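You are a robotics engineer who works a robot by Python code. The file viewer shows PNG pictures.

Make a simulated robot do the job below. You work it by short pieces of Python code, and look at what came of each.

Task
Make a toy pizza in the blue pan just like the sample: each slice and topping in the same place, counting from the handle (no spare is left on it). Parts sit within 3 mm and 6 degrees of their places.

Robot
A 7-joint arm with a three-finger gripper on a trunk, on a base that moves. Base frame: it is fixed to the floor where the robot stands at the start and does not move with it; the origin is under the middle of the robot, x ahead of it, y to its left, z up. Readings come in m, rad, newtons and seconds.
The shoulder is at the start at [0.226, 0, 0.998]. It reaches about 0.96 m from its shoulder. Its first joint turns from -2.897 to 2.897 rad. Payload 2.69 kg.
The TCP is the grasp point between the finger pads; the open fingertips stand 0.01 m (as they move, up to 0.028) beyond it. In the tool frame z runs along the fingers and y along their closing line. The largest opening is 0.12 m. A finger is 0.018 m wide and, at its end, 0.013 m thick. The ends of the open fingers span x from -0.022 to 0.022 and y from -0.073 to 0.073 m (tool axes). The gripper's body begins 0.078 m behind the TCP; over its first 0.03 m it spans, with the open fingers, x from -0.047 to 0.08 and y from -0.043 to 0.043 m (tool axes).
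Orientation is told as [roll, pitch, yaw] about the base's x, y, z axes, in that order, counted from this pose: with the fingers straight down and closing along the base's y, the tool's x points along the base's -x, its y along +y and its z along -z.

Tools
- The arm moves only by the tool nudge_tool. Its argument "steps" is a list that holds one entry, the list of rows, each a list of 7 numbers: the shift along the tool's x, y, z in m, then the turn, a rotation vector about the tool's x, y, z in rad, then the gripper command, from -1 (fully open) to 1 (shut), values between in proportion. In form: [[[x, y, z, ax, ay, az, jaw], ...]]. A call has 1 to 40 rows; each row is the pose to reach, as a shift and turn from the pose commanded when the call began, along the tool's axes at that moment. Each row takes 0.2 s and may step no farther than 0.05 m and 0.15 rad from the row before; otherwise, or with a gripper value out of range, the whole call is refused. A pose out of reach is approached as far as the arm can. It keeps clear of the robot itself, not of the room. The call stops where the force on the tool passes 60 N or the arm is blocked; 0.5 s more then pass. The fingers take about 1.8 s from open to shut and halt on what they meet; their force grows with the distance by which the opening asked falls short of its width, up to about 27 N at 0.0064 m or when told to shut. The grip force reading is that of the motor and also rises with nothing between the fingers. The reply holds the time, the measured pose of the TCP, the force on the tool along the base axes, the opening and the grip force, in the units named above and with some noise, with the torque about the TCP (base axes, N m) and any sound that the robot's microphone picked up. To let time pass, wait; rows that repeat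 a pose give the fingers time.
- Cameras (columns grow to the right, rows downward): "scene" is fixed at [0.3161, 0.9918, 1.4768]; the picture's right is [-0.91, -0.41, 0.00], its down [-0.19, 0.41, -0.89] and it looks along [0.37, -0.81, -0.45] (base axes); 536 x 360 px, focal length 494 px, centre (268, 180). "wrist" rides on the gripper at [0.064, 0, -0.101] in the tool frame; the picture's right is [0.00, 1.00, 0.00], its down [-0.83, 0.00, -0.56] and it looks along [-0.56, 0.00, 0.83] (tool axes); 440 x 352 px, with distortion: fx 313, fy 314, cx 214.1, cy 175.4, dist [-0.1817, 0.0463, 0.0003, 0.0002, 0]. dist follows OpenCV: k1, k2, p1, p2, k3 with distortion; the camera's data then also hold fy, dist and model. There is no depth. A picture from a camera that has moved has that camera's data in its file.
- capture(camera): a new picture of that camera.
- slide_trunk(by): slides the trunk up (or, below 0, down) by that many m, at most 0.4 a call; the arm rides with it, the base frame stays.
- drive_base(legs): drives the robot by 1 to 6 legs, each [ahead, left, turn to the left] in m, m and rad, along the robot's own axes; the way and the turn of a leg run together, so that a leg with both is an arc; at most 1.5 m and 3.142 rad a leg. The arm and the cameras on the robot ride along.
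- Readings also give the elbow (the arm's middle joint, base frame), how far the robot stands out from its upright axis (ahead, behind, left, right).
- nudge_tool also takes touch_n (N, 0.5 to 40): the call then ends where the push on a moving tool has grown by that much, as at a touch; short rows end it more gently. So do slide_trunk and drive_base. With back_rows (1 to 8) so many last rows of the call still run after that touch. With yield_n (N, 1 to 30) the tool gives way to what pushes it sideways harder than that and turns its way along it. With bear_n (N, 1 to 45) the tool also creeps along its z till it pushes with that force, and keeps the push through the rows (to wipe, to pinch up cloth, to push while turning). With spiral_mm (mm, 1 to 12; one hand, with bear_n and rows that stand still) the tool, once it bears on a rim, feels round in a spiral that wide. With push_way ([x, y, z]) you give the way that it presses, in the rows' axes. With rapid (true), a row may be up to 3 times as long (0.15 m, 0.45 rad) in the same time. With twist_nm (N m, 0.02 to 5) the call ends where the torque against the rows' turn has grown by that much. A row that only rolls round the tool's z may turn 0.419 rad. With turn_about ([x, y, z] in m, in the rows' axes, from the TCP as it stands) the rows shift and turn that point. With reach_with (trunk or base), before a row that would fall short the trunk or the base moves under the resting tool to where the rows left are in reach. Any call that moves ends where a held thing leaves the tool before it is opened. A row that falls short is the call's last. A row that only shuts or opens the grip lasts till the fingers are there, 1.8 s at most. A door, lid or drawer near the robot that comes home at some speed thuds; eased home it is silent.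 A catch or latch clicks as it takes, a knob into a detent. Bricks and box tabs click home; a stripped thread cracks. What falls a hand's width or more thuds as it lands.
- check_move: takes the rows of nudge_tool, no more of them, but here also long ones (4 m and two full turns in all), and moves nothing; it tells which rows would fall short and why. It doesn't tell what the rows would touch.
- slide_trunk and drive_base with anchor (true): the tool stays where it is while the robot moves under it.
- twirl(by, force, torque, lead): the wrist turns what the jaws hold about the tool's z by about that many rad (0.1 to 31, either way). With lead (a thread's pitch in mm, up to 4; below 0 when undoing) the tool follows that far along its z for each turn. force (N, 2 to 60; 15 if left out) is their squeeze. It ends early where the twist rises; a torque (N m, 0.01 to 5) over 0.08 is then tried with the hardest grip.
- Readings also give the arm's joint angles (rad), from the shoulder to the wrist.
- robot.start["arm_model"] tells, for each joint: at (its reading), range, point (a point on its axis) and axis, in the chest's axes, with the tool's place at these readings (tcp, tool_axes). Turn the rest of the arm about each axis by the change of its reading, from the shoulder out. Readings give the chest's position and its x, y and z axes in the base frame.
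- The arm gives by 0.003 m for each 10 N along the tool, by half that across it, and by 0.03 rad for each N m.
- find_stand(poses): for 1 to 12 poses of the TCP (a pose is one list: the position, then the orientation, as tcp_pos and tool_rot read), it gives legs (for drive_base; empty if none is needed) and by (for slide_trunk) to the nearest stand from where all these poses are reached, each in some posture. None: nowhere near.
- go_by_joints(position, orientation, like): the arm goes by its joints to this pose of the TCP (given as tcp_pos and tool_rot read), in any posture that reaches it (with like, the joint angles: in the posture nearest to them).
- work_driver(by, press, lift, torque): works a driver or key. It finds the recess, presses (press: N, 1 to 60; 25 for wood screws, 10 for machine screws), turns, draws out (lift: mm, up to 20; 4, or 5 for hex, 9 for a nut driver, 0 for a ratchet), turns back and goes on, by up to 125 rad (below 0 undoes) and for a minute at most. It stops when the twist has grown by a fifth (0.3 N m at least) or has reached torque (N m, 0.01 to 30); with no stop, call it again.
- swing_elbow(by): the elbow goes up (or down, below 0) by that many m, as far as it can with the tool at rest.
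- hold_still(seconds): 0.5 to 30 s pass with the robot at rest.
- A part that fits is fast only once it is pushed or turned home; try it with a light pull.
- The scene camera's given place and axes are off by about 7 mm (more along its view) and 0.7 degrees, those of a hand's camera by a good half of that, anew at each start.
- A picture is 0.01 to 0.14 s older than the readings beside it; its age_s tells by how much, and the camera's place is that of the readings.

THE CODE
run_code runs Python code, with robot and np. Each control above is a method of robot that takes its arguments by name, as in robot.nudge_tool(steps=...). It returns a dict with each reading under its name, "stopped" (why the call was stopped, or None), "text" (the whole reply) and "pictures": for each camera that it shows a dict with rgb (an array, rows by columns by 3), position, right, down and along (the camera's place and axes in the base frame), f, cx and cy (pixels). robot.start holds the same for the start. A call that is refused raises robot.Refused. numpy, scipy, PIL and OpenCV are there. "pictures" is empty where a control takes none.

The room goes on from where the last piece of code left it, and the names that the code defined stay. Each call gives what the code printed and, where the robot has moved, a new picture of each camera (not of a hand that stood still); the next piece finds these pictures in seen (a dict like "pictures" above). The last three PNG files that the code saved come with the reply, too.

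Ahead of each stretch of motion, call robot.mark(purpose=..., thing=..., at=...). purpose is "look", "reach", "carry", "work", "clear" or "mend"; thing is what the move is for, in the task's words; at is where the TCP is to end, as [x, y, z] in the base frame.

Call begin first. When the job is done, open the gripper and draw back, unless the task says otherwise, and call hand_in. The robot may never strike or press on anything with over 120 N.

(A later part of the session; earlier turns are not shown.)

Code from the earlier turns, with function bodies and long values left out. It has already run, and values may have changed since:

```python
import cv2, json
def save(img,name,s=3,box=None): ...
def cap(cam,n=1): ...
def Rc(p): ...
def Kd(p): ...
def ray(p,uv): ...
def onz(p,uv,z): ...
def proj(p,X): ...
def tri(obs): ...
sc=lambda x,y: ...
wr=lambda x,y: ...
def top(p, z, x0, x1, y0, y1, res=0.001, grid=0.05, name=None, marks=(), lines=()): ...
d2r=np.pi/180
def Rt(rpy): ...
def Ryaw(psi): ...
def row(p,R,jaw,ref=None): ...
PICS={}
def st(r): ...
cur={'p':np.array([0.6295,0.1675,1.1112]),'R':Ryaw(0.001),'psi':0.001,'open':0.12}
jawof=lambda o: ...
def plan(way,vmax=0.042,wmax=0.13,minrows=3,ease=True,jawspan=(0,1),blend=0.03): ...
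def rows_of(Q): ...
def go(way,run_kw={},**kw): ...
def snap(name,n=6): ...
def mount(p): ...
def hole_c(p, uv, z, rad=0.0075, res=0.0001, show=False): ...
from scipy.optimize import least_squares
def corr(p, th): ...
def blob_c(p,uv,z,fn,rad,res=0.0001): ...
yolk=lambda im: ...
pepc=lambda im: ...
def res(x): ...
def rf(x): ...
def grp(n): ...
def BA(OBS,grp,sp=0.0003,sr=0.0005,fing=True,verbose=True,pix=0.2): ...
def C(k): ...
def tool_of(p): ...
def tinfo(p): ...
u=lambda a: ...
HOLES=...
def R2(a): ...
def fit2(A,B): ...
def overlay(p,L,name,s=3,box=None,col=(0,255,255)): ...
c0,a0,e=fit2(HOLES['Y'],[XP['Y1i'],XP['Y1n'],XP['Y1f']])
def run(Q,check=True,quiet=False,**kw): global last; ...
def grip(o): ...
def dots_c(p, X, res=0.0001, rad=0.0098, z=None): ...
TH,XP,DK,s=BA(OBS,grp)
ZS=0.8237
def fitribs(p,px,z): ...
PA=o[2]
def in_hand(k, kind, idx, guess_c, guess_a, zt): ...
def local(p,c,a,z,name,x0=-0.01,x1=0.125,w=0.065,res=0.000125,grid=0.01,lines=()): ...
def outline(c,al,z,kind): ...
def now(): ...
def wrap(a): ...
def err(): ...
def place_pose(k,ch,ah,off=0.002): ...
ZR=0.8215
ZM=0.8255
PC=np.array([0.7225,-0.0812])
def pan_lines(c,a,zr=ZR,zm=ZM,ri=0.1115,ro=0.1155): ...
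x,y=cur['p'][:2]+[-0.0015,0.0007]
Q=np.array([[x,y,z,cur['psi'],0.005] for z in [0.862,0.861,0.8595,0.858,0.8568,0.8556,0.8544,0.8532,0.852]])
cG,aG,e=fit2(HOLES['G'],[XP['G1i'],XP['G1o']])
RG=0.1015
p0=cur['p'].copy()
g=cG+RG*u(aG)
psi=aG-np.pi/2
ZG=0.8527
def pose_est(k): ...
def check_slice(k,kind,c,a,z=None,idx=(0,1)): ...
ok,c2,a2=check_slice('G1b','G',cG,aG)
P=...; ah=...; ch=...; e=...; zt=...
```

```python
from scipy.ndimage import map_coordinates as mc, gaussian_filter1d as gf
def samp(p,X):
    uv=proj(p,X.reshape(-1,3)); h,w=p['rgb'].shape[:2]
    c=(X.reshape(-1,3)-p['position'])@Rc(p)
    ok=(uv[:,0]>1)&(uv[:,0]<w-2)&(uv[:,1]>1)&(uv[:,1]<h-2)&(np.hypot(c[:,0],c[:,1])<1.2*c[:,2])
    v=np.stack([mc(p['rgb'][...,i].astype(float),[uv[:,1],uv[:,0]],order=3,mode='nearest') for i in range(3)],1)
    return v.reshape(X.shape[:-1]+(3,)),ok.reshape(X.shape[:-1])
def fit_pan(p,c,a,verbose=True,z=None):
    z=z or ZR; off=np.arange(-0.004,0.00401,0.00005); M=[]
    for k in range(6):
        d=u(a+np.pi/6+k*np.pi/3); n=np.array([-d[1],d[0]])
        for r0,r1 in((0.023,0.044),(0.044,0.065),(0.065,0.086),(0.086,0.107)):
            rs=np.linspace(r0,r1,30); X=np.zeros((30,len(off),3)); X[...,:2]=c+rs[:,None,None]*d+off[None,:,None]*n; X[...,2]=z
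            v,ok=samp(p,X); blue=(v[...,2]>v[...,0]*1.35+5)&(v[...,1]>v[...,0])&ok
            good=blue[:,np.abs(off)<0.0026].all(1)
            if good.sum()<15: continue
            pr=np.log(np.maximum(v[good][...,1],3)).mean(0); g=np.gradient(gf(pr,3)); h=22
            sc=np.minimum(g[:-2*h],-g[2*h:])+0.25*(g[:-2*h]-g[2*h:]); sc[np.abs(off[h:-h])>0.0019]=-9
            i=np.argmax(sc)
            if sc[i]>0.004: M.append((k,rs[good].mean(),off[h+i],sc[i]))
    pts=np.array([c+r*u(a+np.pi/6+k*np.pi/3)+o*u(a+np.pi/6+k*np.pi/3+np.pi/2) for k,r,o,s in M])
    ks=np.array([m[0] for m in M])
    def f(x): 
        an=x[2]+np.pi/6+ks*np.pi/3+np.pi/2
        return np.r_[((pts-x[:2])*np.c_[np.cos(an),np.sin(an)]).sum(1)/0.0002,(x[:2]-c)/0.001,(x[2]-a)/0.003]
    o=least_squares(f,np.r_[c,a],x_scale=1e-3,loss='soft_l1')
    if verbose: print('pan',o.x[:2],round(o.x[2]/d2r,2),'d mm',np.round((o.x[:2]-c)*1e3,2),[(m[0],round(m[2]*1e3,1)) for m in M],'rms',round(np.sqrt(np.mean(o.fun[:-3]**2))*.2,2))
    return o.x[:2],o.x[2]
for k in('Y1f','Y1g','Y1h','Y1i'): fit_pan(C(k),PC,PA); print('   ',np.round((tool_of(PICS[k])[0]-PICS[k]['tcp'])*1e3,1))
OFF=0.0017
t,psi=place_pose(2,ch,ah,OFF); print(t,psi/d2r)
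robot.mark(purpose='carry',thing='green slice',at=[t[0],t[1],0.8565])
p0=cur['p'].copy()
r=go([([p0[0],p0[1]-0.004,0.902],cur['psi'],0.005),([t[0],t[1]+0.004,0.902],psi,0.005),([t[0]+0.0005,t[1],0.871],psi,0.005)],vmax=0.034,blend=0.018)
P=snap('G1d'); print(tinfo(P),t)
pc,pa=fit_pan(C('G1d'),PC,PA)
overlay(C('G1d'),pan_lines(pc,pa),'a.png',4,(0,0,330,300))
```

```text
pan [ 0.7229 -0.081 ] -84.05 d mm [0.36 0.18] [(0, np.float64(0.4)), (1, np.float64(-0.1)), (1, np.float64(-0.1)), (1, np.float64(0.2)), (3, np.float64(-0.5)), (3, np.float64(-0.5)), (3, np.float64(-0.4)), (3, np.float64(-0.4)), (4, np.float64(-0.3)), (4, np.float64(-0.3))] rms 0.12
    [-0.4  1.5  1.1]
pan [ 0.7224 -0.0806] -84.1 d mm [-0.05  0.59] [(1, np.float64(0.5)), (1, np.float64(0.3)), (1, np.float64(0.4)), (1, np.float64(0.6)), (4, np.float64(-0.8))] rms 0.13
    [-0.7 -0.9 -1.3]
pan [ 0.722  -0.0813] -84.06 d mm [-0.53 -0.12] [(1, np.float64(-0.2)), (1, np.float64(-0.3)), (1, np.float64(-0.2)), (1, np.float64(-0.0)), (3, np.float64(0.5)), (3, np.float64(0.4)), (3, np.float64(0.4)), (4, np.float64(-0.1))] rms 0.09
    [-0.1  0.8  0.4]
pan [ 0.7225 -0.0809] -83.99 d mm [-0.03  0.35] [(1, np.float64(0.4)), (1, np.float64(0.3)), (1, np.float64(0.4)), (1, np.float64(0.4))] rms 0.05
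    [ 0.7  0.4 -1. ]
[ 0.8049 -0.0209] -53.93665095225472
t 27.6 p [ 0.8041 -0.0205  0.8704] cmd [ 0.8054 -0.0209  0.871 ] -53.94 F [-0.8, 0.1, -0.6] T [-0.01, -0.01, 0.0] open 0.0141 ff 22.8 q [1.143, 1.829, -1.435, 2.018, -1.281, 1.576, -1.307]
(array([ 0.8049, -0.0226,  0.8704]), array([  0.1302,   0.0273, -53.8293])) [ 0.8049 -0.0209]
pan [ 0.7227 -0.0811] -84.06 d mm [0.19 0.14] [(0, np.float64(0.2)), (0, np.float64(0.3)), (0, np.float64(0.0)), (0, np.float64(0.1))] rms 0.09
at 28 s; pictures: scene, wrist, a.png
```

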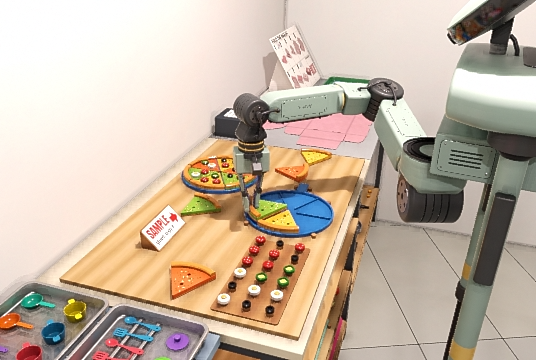

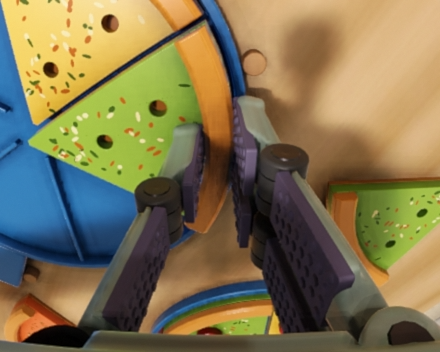

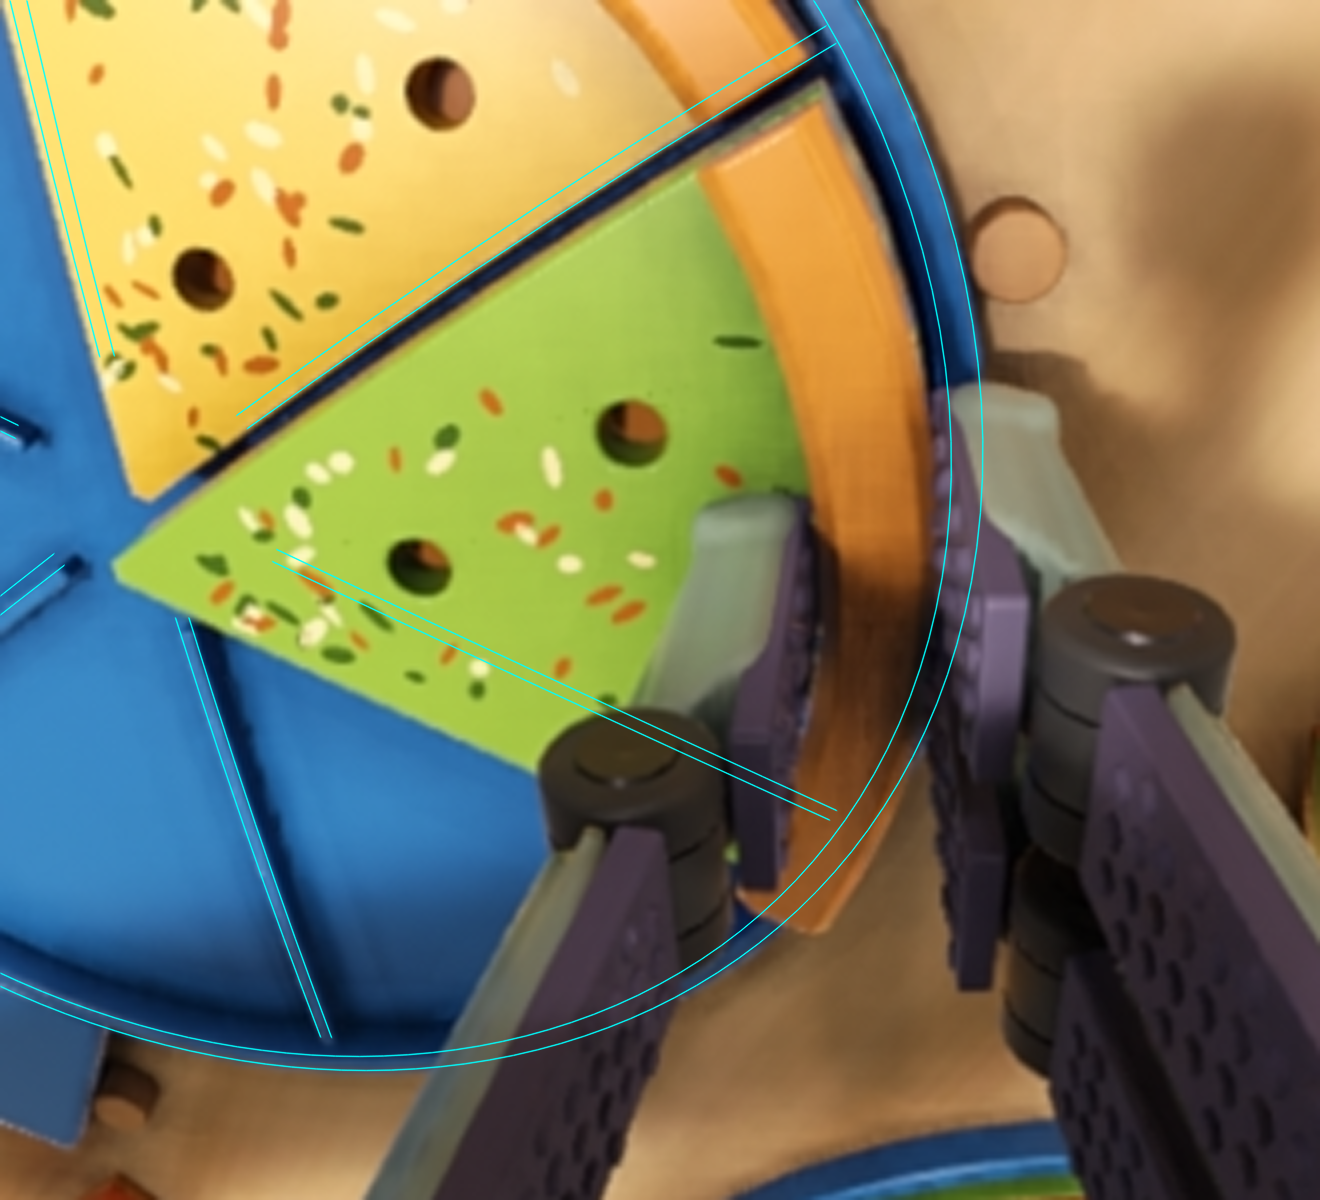

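```python
def pan_meas(p,c,a,z=None,zm=None,rng=0.003):
    z=z or ZR; zm=zm or ZM; off=np.arange(-0.006,0.00601,0.00005); M=[]; Rm=[]
    for k in range(6):
        d=u(a+np.pi/6+k*np.pi/3); n=np.array([-d[1],d[0]])
        for r0 in np.arange(0.023,0.10,0.012):
            rs=np.linspace(r0,r0+0.012,20); X=np.zeros((20,len(off),3)); X[...,:2]=c+rs[:,None,None]*d+off[None,:,None]*n; X[...,2]=z
            v,ok=samp(p,X); blue=(v[...,2]>v[...,0]*1.35+5)&(v[...,1]>v[...,0])&ok
            good=blue[:,np.abs(off)<0.0035].all(1)
            if good.sum()<10: continue
            pr=np.log(np.maximum(v[good][...,1],3)).mean(0); g=np.gradient(gf(pr,3)); h=22
            sc=np.minimum(g[:-2*h],-g[2*h:])+0.25*(g[:-2*h]-g[2*h:]); sc[np.abs(off[h:-h])>rng]=-9
            i=np.argmax(sc)
            if sc[i]>0.003 and min(g[i],-g[i+2*h])>0.0005: M.append((k,c+rs[good].mean()*d+off[h+i]*n))
    for t in np.arange(0,2*np.pi,4*d2r):
        d=u(t); 
        if (p['position'][:2]-c)@d>0.116: continue
        ts=t+np.linspace(-1,1,7)*d2r; X=np.zeros((7,len(off),3)); X[...,:2]=c+(0.1155+off)[None,:,None]*np.c_[np.cos(ts),np.sin(ts)][:,None,:]; X[...,2]=zm
        v,ok=samp(p,X)
        if not ok.all(): continue
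        v=v.mean(0); s=v[:,0]-v[:,2]; j=np.argmax(np.gradient(gf(s,4))*(np.abs(off)<rng+0.001))
        vi=v[max(j-30,0)]; vo=v[min(j+30,len(off)-1)]
        if vi[2]>1.5*vi[0]+8 and vi[1]>vi[0]*1.2 and vo[0]>vo[2]*1.2 and vo[0]>70 and vo[2]>0.35*vo[0] and vo[0]>vo[1]: Rm.append(c+(0.1155+off[j])*d)
    return M,np.array(Rm).reshape(-1,2)
RRIM=0.1155
def fit_pan(p,c0,a0,verbose=True,freeR=False,z=None,zm=None,extra=None):
    c,a=c0,a0
    for rng in(0.003,0.0012):
        M,Rm=pan_meas(p,c,a,z,zm,rng); ks=np.array([m[0] for m in M]); pts=np.array([m[1] for m in M]).reshape(-1,2)
        def f(x):
            an=x[2]+np.pi/6+ks*np.pi/3+np.pi/2
            ex=np.concatenate([(x[:2]+R2(x[2])@l-w)/0.0002 for l,w in extra]) if extra else []
            return np.r_[((pts-x[:2])*np.c_[np.cos(an),np.sin(an)]).sum(1)/0.0002,(np.linalg.norm(Rm-x[:2],axis=1)-x[3])/0.0005,ex,(x[:2]-c0)/0.0015,(x[2]-a0)/0.003,(x[3]-RRIM)/(0.01 if freeR else 0.0002)]
        o=least_squares(f,np.r_[c,a,RRIM],x_scale=1e-3,loss='soft_l1'); c,a=o.x[:2],o.x[2]
    if verbose: print('pan',c,round(a/d2r,2),'R',round(o.x[3]*1e3,2),'d mm',np.round((c-c0)*1e3,2),'ribs',{int(k):(int((ks==k).sum()),round(float(o.fun[:len(ks)][ks==k].mean()*.2),2)) for k in set(ks)},'rim',len(Rm),np.round(np.std(o.fun[len(ks):len(ks)+len(Rm)])*.5,2) if len(Rm) else '', 'extra',np.round(o.fun[len(ks)+len(Rm):-4]*.2,2))
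    return c,a
for zm in(0.8235,0.8255):
    for k in('Y1f','Y1g','Y1h','Y1i','G1d'): pc,pa=fit_pan(C(k),PC,PA,freeR=True,zm=zm)
overlay(C('G1d'),pan_lines(pc,pa),'a.png',4,(0,0,330,300))
```

```text
pan [ 0.7228 -0.081 ] -84.08 R 115.78 d mm [0.29 0.21] ribs {0: (2, 0.12), 1: (6, -0.1), 3: (7, 0.0), 4: (3, -0.04), 5: (1, 0.09)} rim 15 0.44 extra []
pan [ 0.7208 -0.0807] -84.15 R 115.71 d mm [-1.74  0.48] ribs {1: (7, -0.04), 4: (2, -0.08)} rim 16 0.15 extra []
pan [ 0.7218 -0.0812] -84.1 R 115.93 d mm [-0.67  0.01] ribs {1: (7, -0.07), 3: (7, -0.03), 4: (1, 0.01)} rim 14 0.25 extra []
pan [ 0.7213 -0.0809] -84.01 R 115.99 d mm [-1.15  0.32] ribs {1: (7, -0.02)} rim 15 0.17 extra []
pan [ 0.724  -0.0828] -84.09 R 116.13 d mm [ 1.52 -1.61] ribs {0: (7, -0.02), 5: (1, 0.23)} rim 12 0.2 extra []
pan [ 0.7228 -0.081 ] -84.08 R 113.56 d mm [0.27 0.23] ribs {0: (2, 0.12), 1: (6, -0.11), 3: (7, 0.0), 4: (3, -0.03), 5: (1, 0.14)} rim 15 1.3 extra []
pan [ 0.7187 -0.0809] -84.18 R 115.14 d mm [-3.79  0.3 ] ribs {1: (7, -0.06), 4: (2, -0.05)} rim 16 0.51 extra []
pan [ 0.7192 -0.0815] -84.06 R 115.72 d mm [-3.26 -0.34] ribs {1: (7, -0.04), 4: (1, -0.03)} rim 16 0.57 extra []
pan [ 0.7191 -0.081 ] -84.06 R 115.41 d mm [-3.37  0.17] ribs {1: (7, -0.05)} rim 15 0.6 extra []
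pan [ 0.7231 -0.0814] -84.19 R 115.38 d mm [ 0.62 -0.16] ribs {0: (7, -0.05), 5: (1, 1.27)} rim 11 0.36 extra []
at 28 s; pictures: a.png
```

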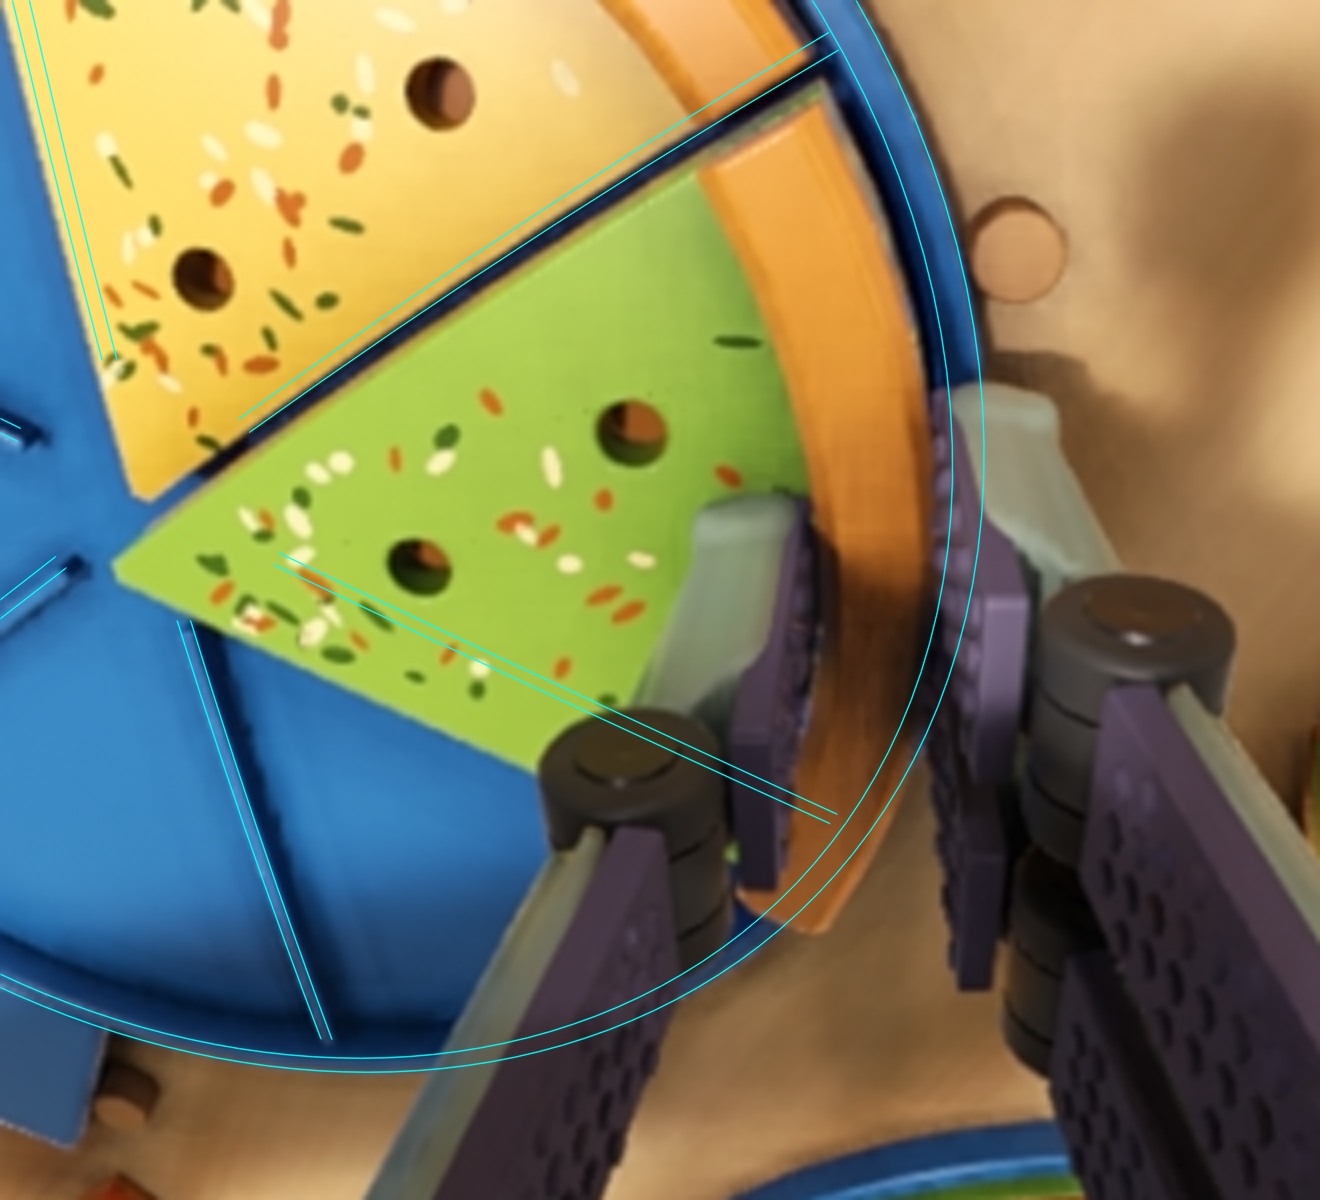

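```python
for zm in(0.822,0.8225,0.823,0.8235):
    print(zm)
    for k in('Y1f','Y1h','G1d'): pc,pa=fit_pan(C(k),PC,PA,freeR=True,zm=zm)
ZSP=ZS+0.004
p=C('G1d'); cY=PC+0.002*u(PA+np.pi)
ok,cy,ay=check_slice('G1d','Y',cY,PA+np.pi,ZSP,idx=(0,2))
print(in_hand('G1d','G',[0,1],np.array([0,-0.101]),np.pi/2,zt)[:3])
# yellow slice against the pan, as seen at its release
t_,R_=tool_of(PICS['Y1i']); e_=tinfo(PICS['Y1i'])[1]; print('Y at release',t_[:2]+R2(e_[2]*d2r)@np.array([0.0005,-0.1010]),e_)
```

```text
0.822
pan [ 0.7229 -0.0811] -84.04 R 117.27 d mm [0.43 0.12] ribs {0: (2, 0.04), 1: (6, -0.03), 3: (7, 0.02), 4: (3, -0.18), 5: (1, -0.1)} rim 15 0.21 extra []
pan [ 0.7229 -0.0813] -83.96 R 116.81 d mm [ 0.38 -0.06] ribs {1: (7, -0.01), 4: (1, -0.22)} rim 14 0.17 extra []
pan [ 0.7241 -0.0833] -83.93 R 117.24 d mm [ 1.58 -2.13] ribs {0: (7, 0.05), 5: (1, -0.16)} rim 12 0.34 extra []
0.8225
pan [ 0.7229 -0.081 ] -84.06 R 116.81 d mm [0.36 0.16] ribs {0: (2, 0.07), 1: (6, -0.07), 3: (7, 0.02), 4: (3, -0.12), 5: (1, 0.0)} rim 15 0.08 extra []
pan [ 0.7224 -0.0813] -83.99 R 116.62 d mm [-0.1  -0.08] ribs {1: (7, -0.03), 4: (1, -0.16)} rim 14 0.09 extra []
pan [ 0.7241 -0.0832] -83.99 R 116.88 d mm [ 1.56 -1.98] ribs {0: (7, 0.03), 5: (1, -0.04)} rim 12 0.26 extra []
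0.823
pan [ 0.7228 -0.081 ] -84.07 R 116.35 d mm [0.31 0.21] ribs {0: (2, 0.09), 1: (6, -0.09), 3: (7, 0.01), 4: (3, -0.07), 5: (1, 0.1)} rim 15 0.22 extra []
pan [ 0.7219 -0.0813] -84.03 R 116.45 d mm [-0.59 -0.08] ribs {1: (7, -0.04), 4: (1, -0.14)} rim 14 0.11 extra []
pan [ 0.7241 -0.083 ] -84.05 R 116.48 d mm [ 1.57 -1.82] ribs {0: (7, -0.0), 5: (1, 0.07)} rim 12 0.2 extra []
0.8235
pan [ 0.7228 -0.081 ] -84.08 R 115.78 d mm [0.29 0.21] ribs {0: (2, 0.12), 1: (6, -0.1), 3: (7, 0.0), 4: (3, -0.04), 5: (1, 0.09)} rim 15 0.44 extra []
pan [ 0.7218 -0.0812] -84.1 R 115.93 d mm [-0.67  0.01] ribs {1: (7, -0.07), 3: (7, -0.03), 4: (1, 0.01)} rim 14 0.25 extra []
pan [ 0.724  -0.0828] -84.09 R 116.13 d mm [ 1.52 -1.61] ribs {0: (7, -0.02), 5: (1, 0.23)} rim 12 0.2 extra []
slice [ 0.7153 -0.0759] 91.66 moved mm 4.57 deg -4.32 dia [np.float64(7.9), np.float64(9.6)] res [-0.26 -0.5   0.26  0.5 ]
(array([ 0.0003, -0.1005]), np.float64(1.5694913651312408), array([[ 0.05, -0.08],
       [-0.05,  0.08]]))
Y at release [ 0.723  -0.0802] [ 0.0769 -0.06    5.8841]
at 28 s; pictures: none, as the robot has not moved
```

```python
ZM=0.8226; RRIM=0.1167
def pan_lines(c,a,zr=ZR,zm=ZM,ri=0.1127,ro=0.1167):
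    L=[np.array([np.r_[c+r*u(a+np.pi/6+k*np.pi/3)+s*0.0011*u(a+np.pi/6+k*np.pi/3+np.pi/2),zr] for r in np.linspace(0.020,0.111,8)]) for k in range(6) for s in(-1,1)]
    L+=[np.array([np.r_[c+r*u(t),zm] for t in np.linspace(0,2*np.pi,145)]) for r in(ri,ro)]
    return L
def circ(p,X,r,rng=0.001,search=0.003,tol=0.00012,mask=None,freeR=True):
    # circle of radius about r on the plane of X: coarse search, then robust edge fit
    X=np.array(X,float); res=0.0001; W=r+search+rng+0.001
    im=top(p,X[2],X[0]-W,X[0]+W,X[1]-W,X[1]+W,res,grid=0).astype(np.float32)
    im=cv2.GaussianBlur(np.sqrt(im+10),(0,0),1.5); gy=np.gradient(im,axis=0); gx=np.gradient(im,axis=1)
    th=np.linspace(0,2*np.pi,72,endpoint=False); cs,sn=np.cos(th),np.sin(th)
    def radg(cx,cy,rr):
        yy=(W-cx[...,None]-rr[...,None]*cs)/res; xx=(W-cy[...,None]-rr[...,None]*sn)/res
        return np.sqrt(sum((mc(gy[...,i],[yy,xx],order=1)*cs+mc(gx[...,i],[yy,xx],order=1)*sn)**2 for i in range(3)))
    o=np.arange(-search,search+1e-9,0.0002); A,B=np.meshgrid(o,o,indexing='ij')
    G=radg(A,B,np.full(A.shape,r)); S=np.sqrt(G).mean(-1); i=np.unravel_index(S.argmax(),S.shape); c=np.array([A[i],B[i]]); R=r
    for it in range(3):
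        rr=R+np.arange(-rng,rng+1e-9,0.00002)*(1 if it==0 else .6); G=radg(np.full(rr.shape,c[0]),np.full(rr.shape,c[1]),rr)
        j=G.argmax(0); w=np.minimum(G.max(0)/np.median(G.max(0)),1)*((j>0)&(j<len(rr)-1)); P=c+rr[j][:,None]*np.c_[cs,sn]
        if mask is not None: w=w*mask(P+X[:2],th)
        s=least_squares(lambda x:np.r_[w*(np.linalg.norm(P-x[:2],axis=1)-x[2])/tol,(x[2]-r)/(0.001 if freeR else 0.00003)],np.r_[c,R],x_scale=1e-3,loss='cauchy'); c,R=s.x[:2],s.x[2]
    q=((np.abs(np.linalg.norm(P-c,axis=1)-R)<0.00025)&(w>0.2)).mean()
    Xo=np.r_[X[:2]+c,X[2]]
    return Xo,proj(p,Xo)[0],2*R,q
def hole_c(p,uv,z,search=0.003): return circ(p,onz(p,uv,z)[0],0.004,search=search)
ok,cy,ay=check_slice('G1d','Y',cY,PA+np.pi,ZSP,idx=(0,2))
ch,ah=in_hand('G1d','G',[0,1],np.array([0,-0.101]),np.pi/2,zt)[:2]; print(ch,ah/d2r)
def correction(k,sec,ch,ah,extra=None):
    pc,pa=fit_pan(C(k),PC,PA,extra=extra); t,e=tinfo(PICS[k]); ps=e[2]*d2r
    al=pa+sec*np.pi/3; dps=wrap(al-ah-ps); want=pc+OFF*u(al)-R2(ps+dps)@ch
    print('correction mm',np.round((want-t[:2])*1e3,2),'deg',round(dps/d2r,2)); return want-t[:2],dps,pc,pa
dxy,dps,pc,pa=correction('G1d',2,ch,ah); print('yellow in pan frame',R2(-pa)@(cy-pc),(ay-pa)/d2r)
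def set_down(dxy,dps,o=0.005):
    x,y=cur['p'][:2]+dxy; z0=cur['p'][2]
    zs=[z for z in(0.868,0.8645) if z<z0-0.001]+[0.862,0.860,0.8583,0.8568,0.8555,0.8542,0.853,0.852]
    return run([[x,y,z,cur['psi']+dps,o] for z in zs],touch_n=3)
r=set_down(dxy,dps)
P=snap('G1e'); print(tinfo(P)); dxy,dps,pc,pa=correction('G1e',2,ch,ah)
overlay(C('G1e'),pan_lines(pc,pa),'a.png',4,(0,0,330,300))
```

```text
slice [ 0.7247 -0.0828] 96.08 moved mm 4.28 deg 0.1 dia [np.float64(7.7), np.float64(7.8)] res [-0.01 -0.02  0.01  0.02]
[ 0.0003 -0.1003] 89.96300608885464
pan [ 0.7241 -0.0832] -84.01 R 116.75 d mm [ 1.59 -1.96] ribs {0: (7, 0.02), 5: (1, -0.06)} rim 12 0.24 extra []
correction mm [ 1.56 -0.3 ] deg -0.14
yellow in pan frame [-0.0003  0.0006] 180.08780619310045
t 29.6 p [ 0.8069 -0.0207  0.8559] cmd [ 0.8069 -0.0212  0.8559] -54.08 F [0.2, -0.3, 0.1] T [0.0, 0.0, -0.02] open 0.0141 ff 23.1 q [1.138, 1.813, -1.463, 2.023, -1.307, 1.559, -1.306]
    ["stopped in row 8: the force on the tool changed by as much as was asked; the commanded pose now lies on the row's line, as far along as the tool got"]
(array([ 0.8061, -0.0223,  0.8559]), array([  0.0142,   0.0927, -53.79  ]))
pan [ 0.7236 -0.0821] -83.93 R 116.56 d mm [ 1.09 -0.88] ribs {0: (7, 0.04)} rim 14 0.28 extra []
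correction mm [-0.23  0.59] deg -0.11
at 30 s; pictures: scene, wrist, a.png
```

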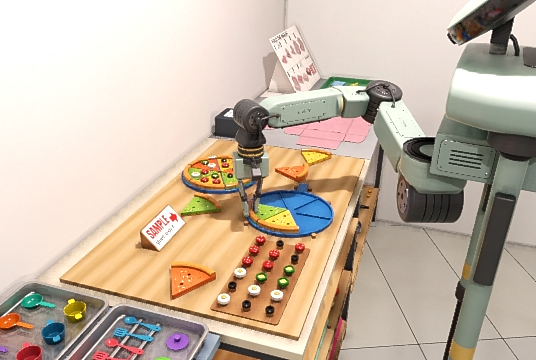

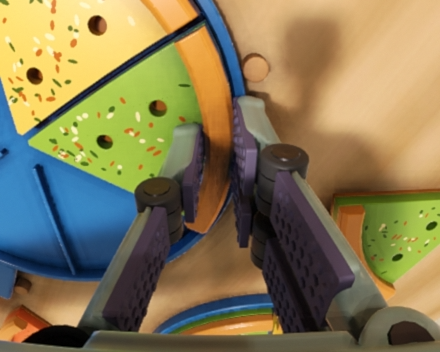

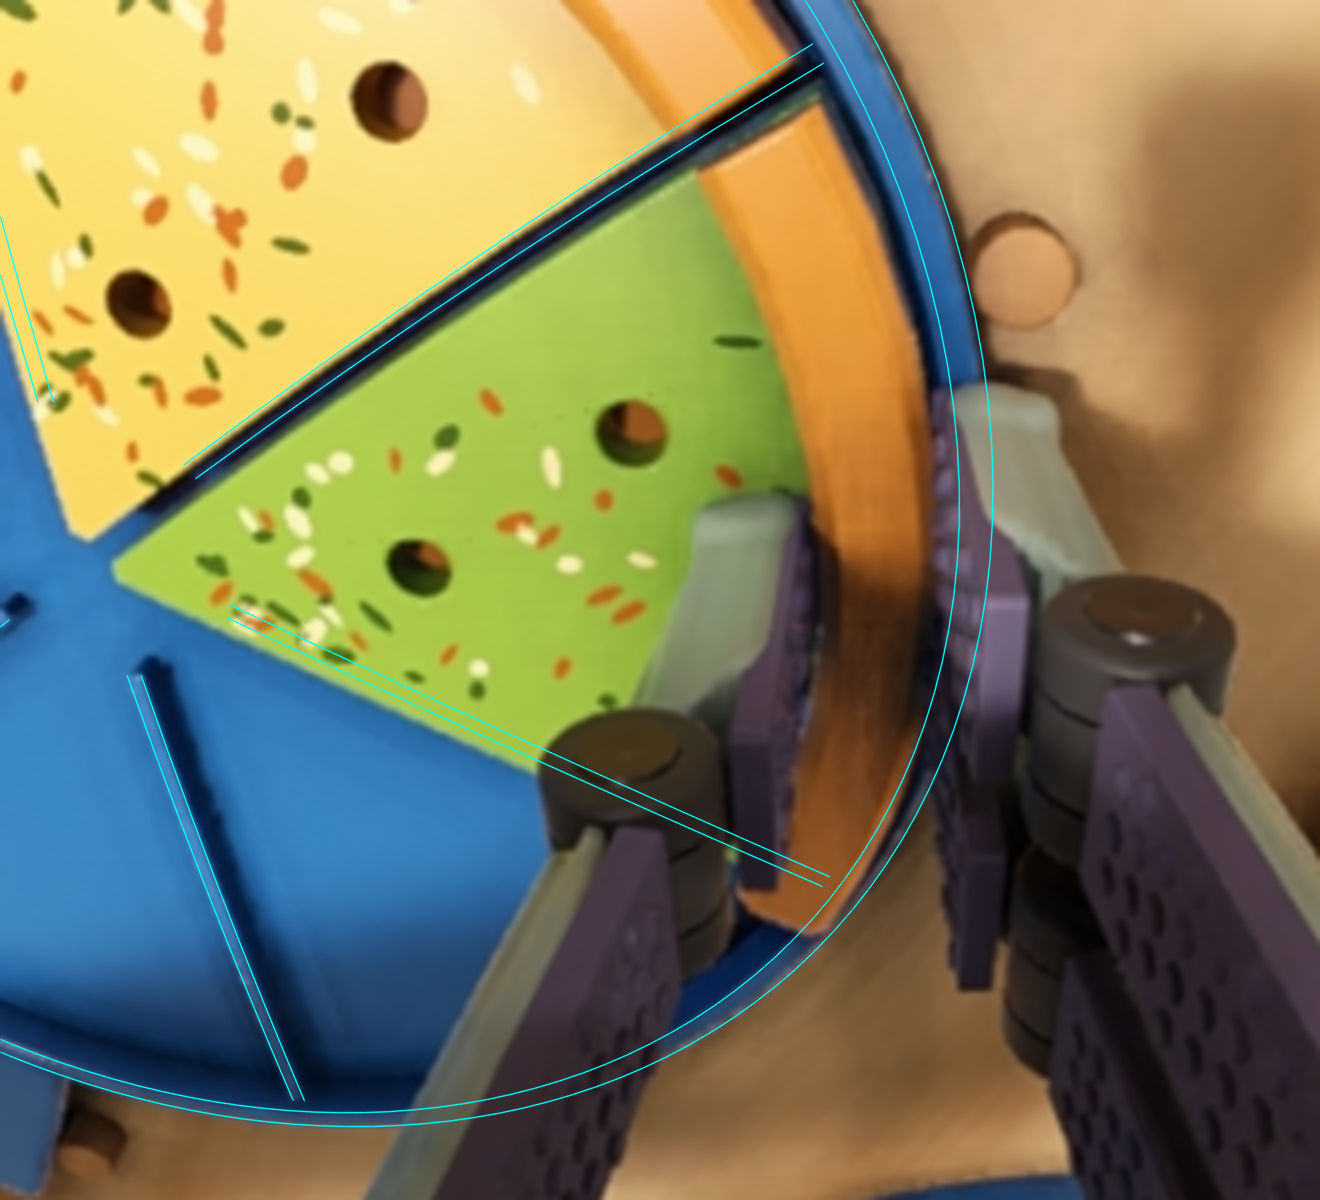

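```python
cG2,aG2,e=fit2(HOLES['G'],[XP['G2i'],XP['G2o']]); print(cG2,aG2/d2r,e)
RG2=0.1002
p0=cur['p'].copy()
robot.mark(purpose='clear',thing='green slice',at=[p0[0],p0[1],0.885])
r=grip(0.034)
g=cG2+RG2*u(aG2); psi=wrap(aG2+np.pi/2)
robot.mark(purpose='reach',thing='second green slice',at=[g[0],g[1],0.853])
r=go([([p0[0],p0[1],0.897],cur['psi'],0.034),([g[0]-0.012,g[1],0.905],psi,0.034),([g[0],g[1],0.885],psi,0.034)],vmax=0.036,blend=0.02)
P=snap('G2a'); print(tinfo(P))
overlay(C('G2a'),outline(cG2,aG2,ZS,'G'),'a.png',3)
top(C('G2a'),0.8355,0.86,1.14,-0.34,-0.06,0.00028,grid=0.02,name='b.png');
```

```text
[0.9742 0.0556] -111.43611845282335 [[ 0.01 -0.05]
 [-0.01  0.05]]
t 30.6 p [ 0.8069 -0.0207  0.8559] cmd [ 0.8069 -0.0212  0.8559] -54.08 F [0.8, 0.8, -0.1] T [-0.02, 0.02, 0.05] open 0.0345 ff 0.0 q [1.138, 1.813, -1.463, 2.023, -1.307, 1.559, -1.3]
    ['mean force: [0.05, 0.01, -0.01]']
t 33.0 p [ 0.9374 -0.0377  0.8854] cmd [ 0.9376 -0.0376  0.885 ] -21.44 F [-0.5, -0.1, -0.1] T [0.04, 0.0, 0.03] open 0.0345 ff 0.0 q [0.866, 1.777, -1.473, 1.487, -1.37, 1.684, -2.126]
(array([ 0.9383, -0.038 ,  0.8857]), array([  0.0447,   0.2036, -21.2772]))
at 33 s; pictures: scene, wrist, a.png, b.png
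```

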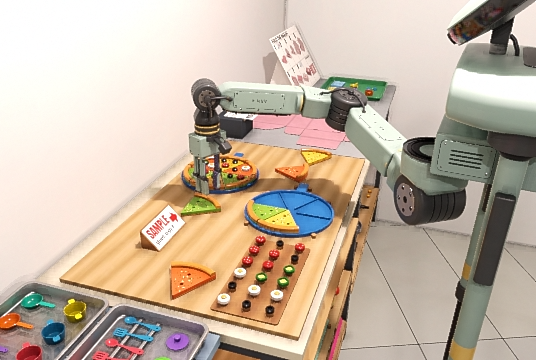

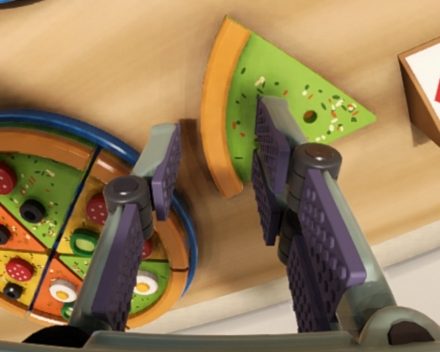

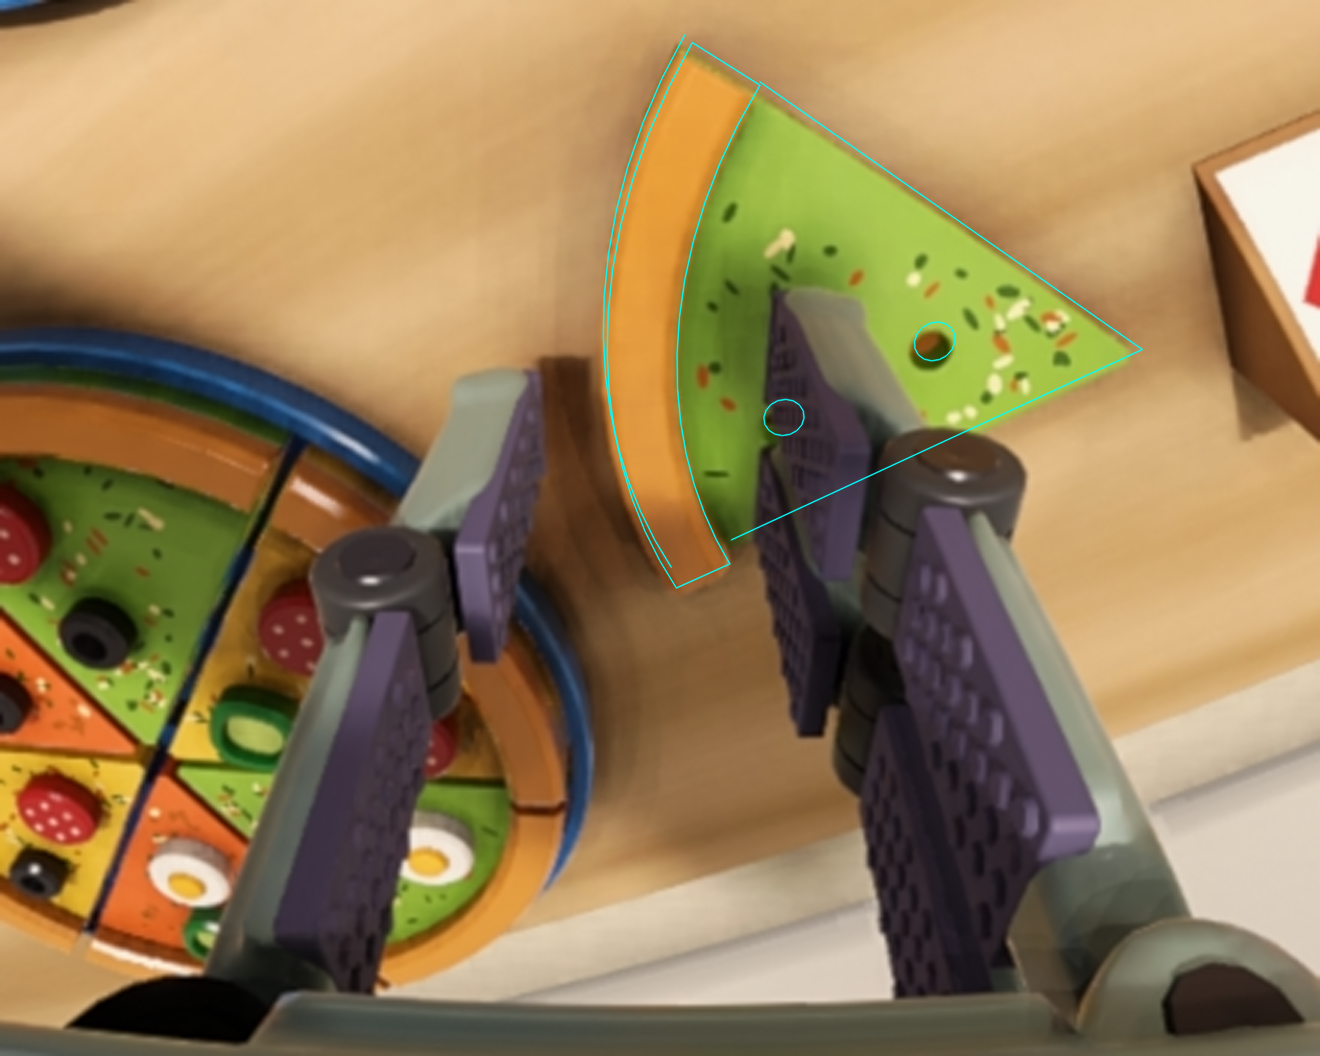

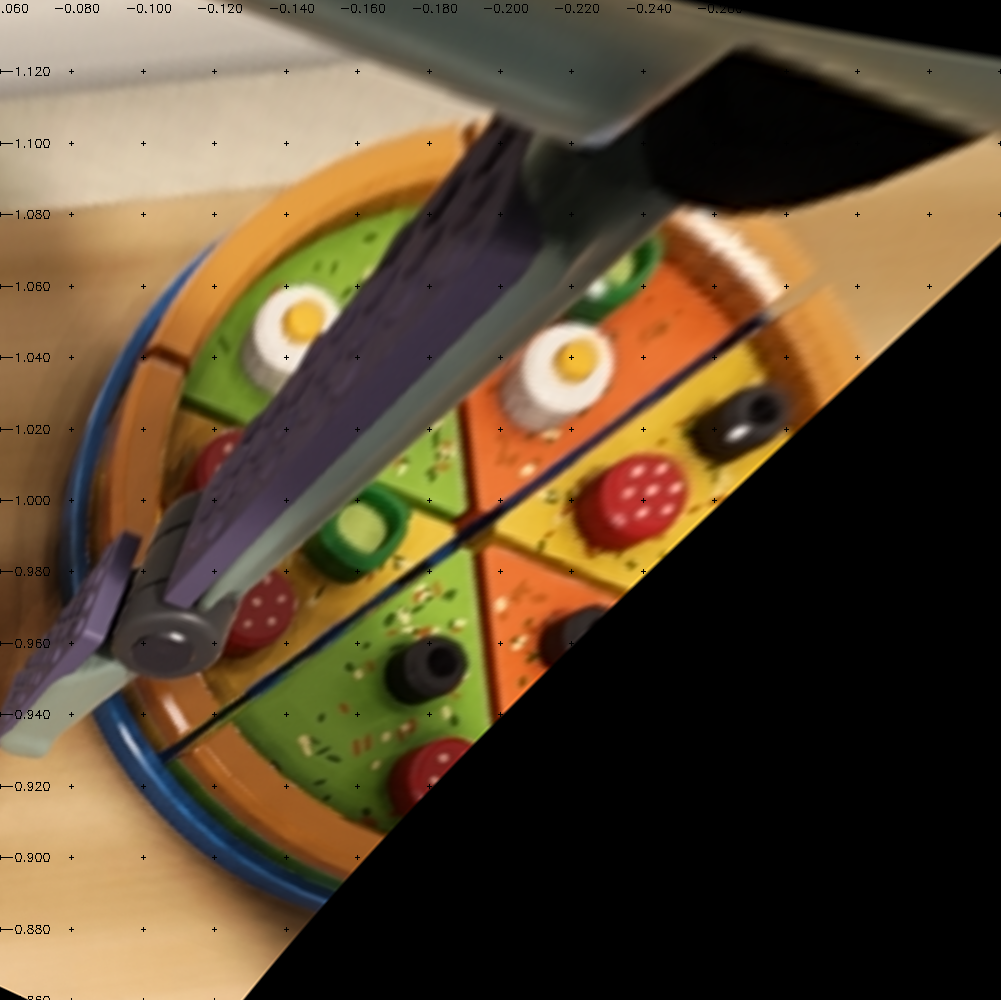

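```python
RES=0.00025
GX,GY=np.meshgrid(np.arange(0,0.096,RES),np.arange(-0.048,0.048,RES),indexing='ij')
INS=(np.abs(GY)<(GX-0.0028)*np.tan(np.pi/6)-0.0012)&(np.hypot(GX,GY)<0.091)
def loc_img(p,c,a,z):
    X=np.c_[np.c_[GX.ravel(),GY.ravel()]@R2(a).T+c,np.full(GX.size,z)]
    uv=proj(p,X).astype(np.float32); cc=(X-p['position'])@Rc(p); uv[np.hypot(cc[:,0],cc[:,1])>1.2*cc[:,2]]=-9
    return cv2.remap(p['rgb'].astype(np.float32),uv[:,0].reshape(GX.shape),uv[:,1].reshape(GX.shape),cv2.INTER_CUBIC)
def hue_mask(im,kind):
    hsv=cv2.cvtColor(np.clip(im,0,255).astype(np.uint8),cv2.COLOR_RGB2HSV).astype(int); h,s,v=hsv[...,0]*2,hsv[...,1],hsv[...,2]
    lo,hi={'Y':(36,58),'G':(62,100),'O':(8,30)}[kind]
    m=((h>=lo)&(h<=hi)&(s>105)&(v>45)).astype(np.uint8)
    k=lambda n:cv2.getStructuringElement(cv2.MORPH_ELLIPSE,(n,n))
    m=cv2.morphologyEx(m,cv2.MORPH_OPEN,k(5)); m=cv2.morphologyEx(np.pad(m,30),cv2.MORPH_CLOSE,k(41))[30:-30,30:-30]
    return cv2.erode(m,k(7))>0
def feat(im,m):
    f=np.log(np.maximum(im[...,1],0)+12)+0.4*np.log(np.maximum(im[...,2],0)+30); w=m.astype(np.float32)
    f=cv2.GaussianBlur(f,(0,0),1.6); b=cv2.GaussianBlur(f*w,(0,0),9)/(cv2.GaussianBlur(w,(0,0),9)+1e-4)
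    return np.tanh((f-b)/0.3)*w
TMPL={}
def add_tmpl(kind,p,c,a,z):
    im=loc_img(p,c,a,z); m=hue_mask(im,kind)&INS; f=feat(im,m)
    if kind in TMPL:
        f0,m0=TMPL[kind]; f=np.where(m0,f0,f); m=m|m0
    TMPL[kind]=(f.astype(np.float32),m)
def reg_slice(p,kind,c,a,z,rng=0.004,scale=False,verbose=True):
    T,Tm=TMPL[kind]; c0,a0=np.array(c),a; piv=np.array([0.055,0]); best=(-1,)
    n=int(rng/RES)
    for da in np.arange(-3,3.1,1)*d2r:
        cc=c0+R2(a0)@piv-R2(a0+da)@piv; im=loc_img(p,cc,a0+da,z); m=hue_mask(im,kind); f=feat(im,m).astype(np.float32)
        S=cv2.matchTemplate(np.pad(f,n),T,cv2.TM_CCORR); i=np.unravel_index(S.argmax(),S.shape)
        if S[i]>best[0]: best=(S[i],cc+R2(a0+da)@((np.array(i)-n)*RES),a0+da)
    _,c,a=best; sc=0
    for it in range(2):
        im=loc_img(p,c,a,z); m=hue_mask(im,kind)&INS; f=feat(im,m); mm=cv2.erode((m&Tm).astype(np.uint8),np.ones((5,5)))>0
        for h in HOLES[kind]: mm&=np.abs(np.hypot(GX-h[0],GY-h[1]))>0.0031
        L=np.c_[GX[mm],GY[mm]][::2]; t=T[mm][::2]
        def rs(x):
            q=(L-piv)@R2(x[2]).T*(1+x[3])+piv+x[:2]
            return np.r_[mc(f,[q[:,0]/RES,(q[:,1]+0.048)/RES],order=1)*x[4]-t,x[3]/(0.05 if scale else 1e-6)]
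        o=least_squares(rs,[0,0,0,0,1],x_scale=[1e-3,1e-3,.02,.02,1],diff_step=None,loss='soft_l1',f_scale=0.2); x=o.x
        c=c+R2(a)@(piv+x[:2]-R2(x[2])@piv); a=a+x[2]
    ncc=np.corrcoef(o.fun[:-1]+t,t)[0,1]; d=np.linalg.norm(c+R2(a)@piv-c0-R2(a0)@piv)
    if verbose: print('reg',kind,c,round(a/d2r,2),'moved mm',round(d*1e3,2),'deg',round((a-a0)/d2r,2),'ncc',round(ncc,2),'area',round(mm.sum()/INS.sum(),2),'scale',round(x[3],4))
    return c,a,ncc,d
for kind,k,c,a,idx in(('Y','Y1a',c0,a0,(0,1,2)),('G','G1a',cG,aG,(0,1))):
    ok,c,a=check_slice(k,kind,c,a,idx=idx); add_tmpl(kind,C(k),c,a,ZS)
cO,aO,e=fit2(HOLES['O'],[XP['O1i'],XP['O1o']]); ok,cO,aO=check_slice('G1a','O',cO,aO); add_tmpl('O',C('G1a'),cO,aO,ZS)
reg_slice(C('G1b'),'G',cG,aG,ZS); reg_slice(C('G1d'),'Y',cy,ay,ZSP)
cG2,aG2,ncc,d=reg_slice(C('G2a'),'G',cG2,aG2,ZS)
overlay(C('G2a'),outline(cG2,aG2,ZS,'G'),'a.png',5,(180,0,400,220))
local(C('G1a'),cO,aO,ZS,'b.png');
```

```text
slice [0.9609 0.2245] 98.5 moved mm 0.89 deg -0.09 dia [np.float64(7.7), np.float64(7.7), np.float64(7.7)] res [-0.05  0.13  0.1  -0.08 -0.05 -0.05]
slice [0.8345 0.0927] 90.41 moved mm 0.72 deg 0.32 dia [np.float64(7.7), np.float64(7.8)] res [ 0.07 -0.11 -0.07  0.11]
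slice [0.8059 0.335 ] -84.82 moved mm 2.41 deg 0.29 dia [np.float64(7.7), np.float64(7.8)] res [-0.02  0.23  0.02 -0.23]
reg G [0.834  0.0935] 90.38 moved mm 0.21 deg 0.28 ncc 0.98 area 0.65 scale -0.0
reg Y [ 0.7246 -0.0827] 96.13 moved mm 0.14 deg 0.05 ncc 0.95 area 0.57 scale -0.0
reg G [0.9756 0.0546] -110.99 moved mm 2.13 deg 0.44 ncc 0.85 area 0.43 scale 0.0
at 33 s; pictures: a.png, b.png
```

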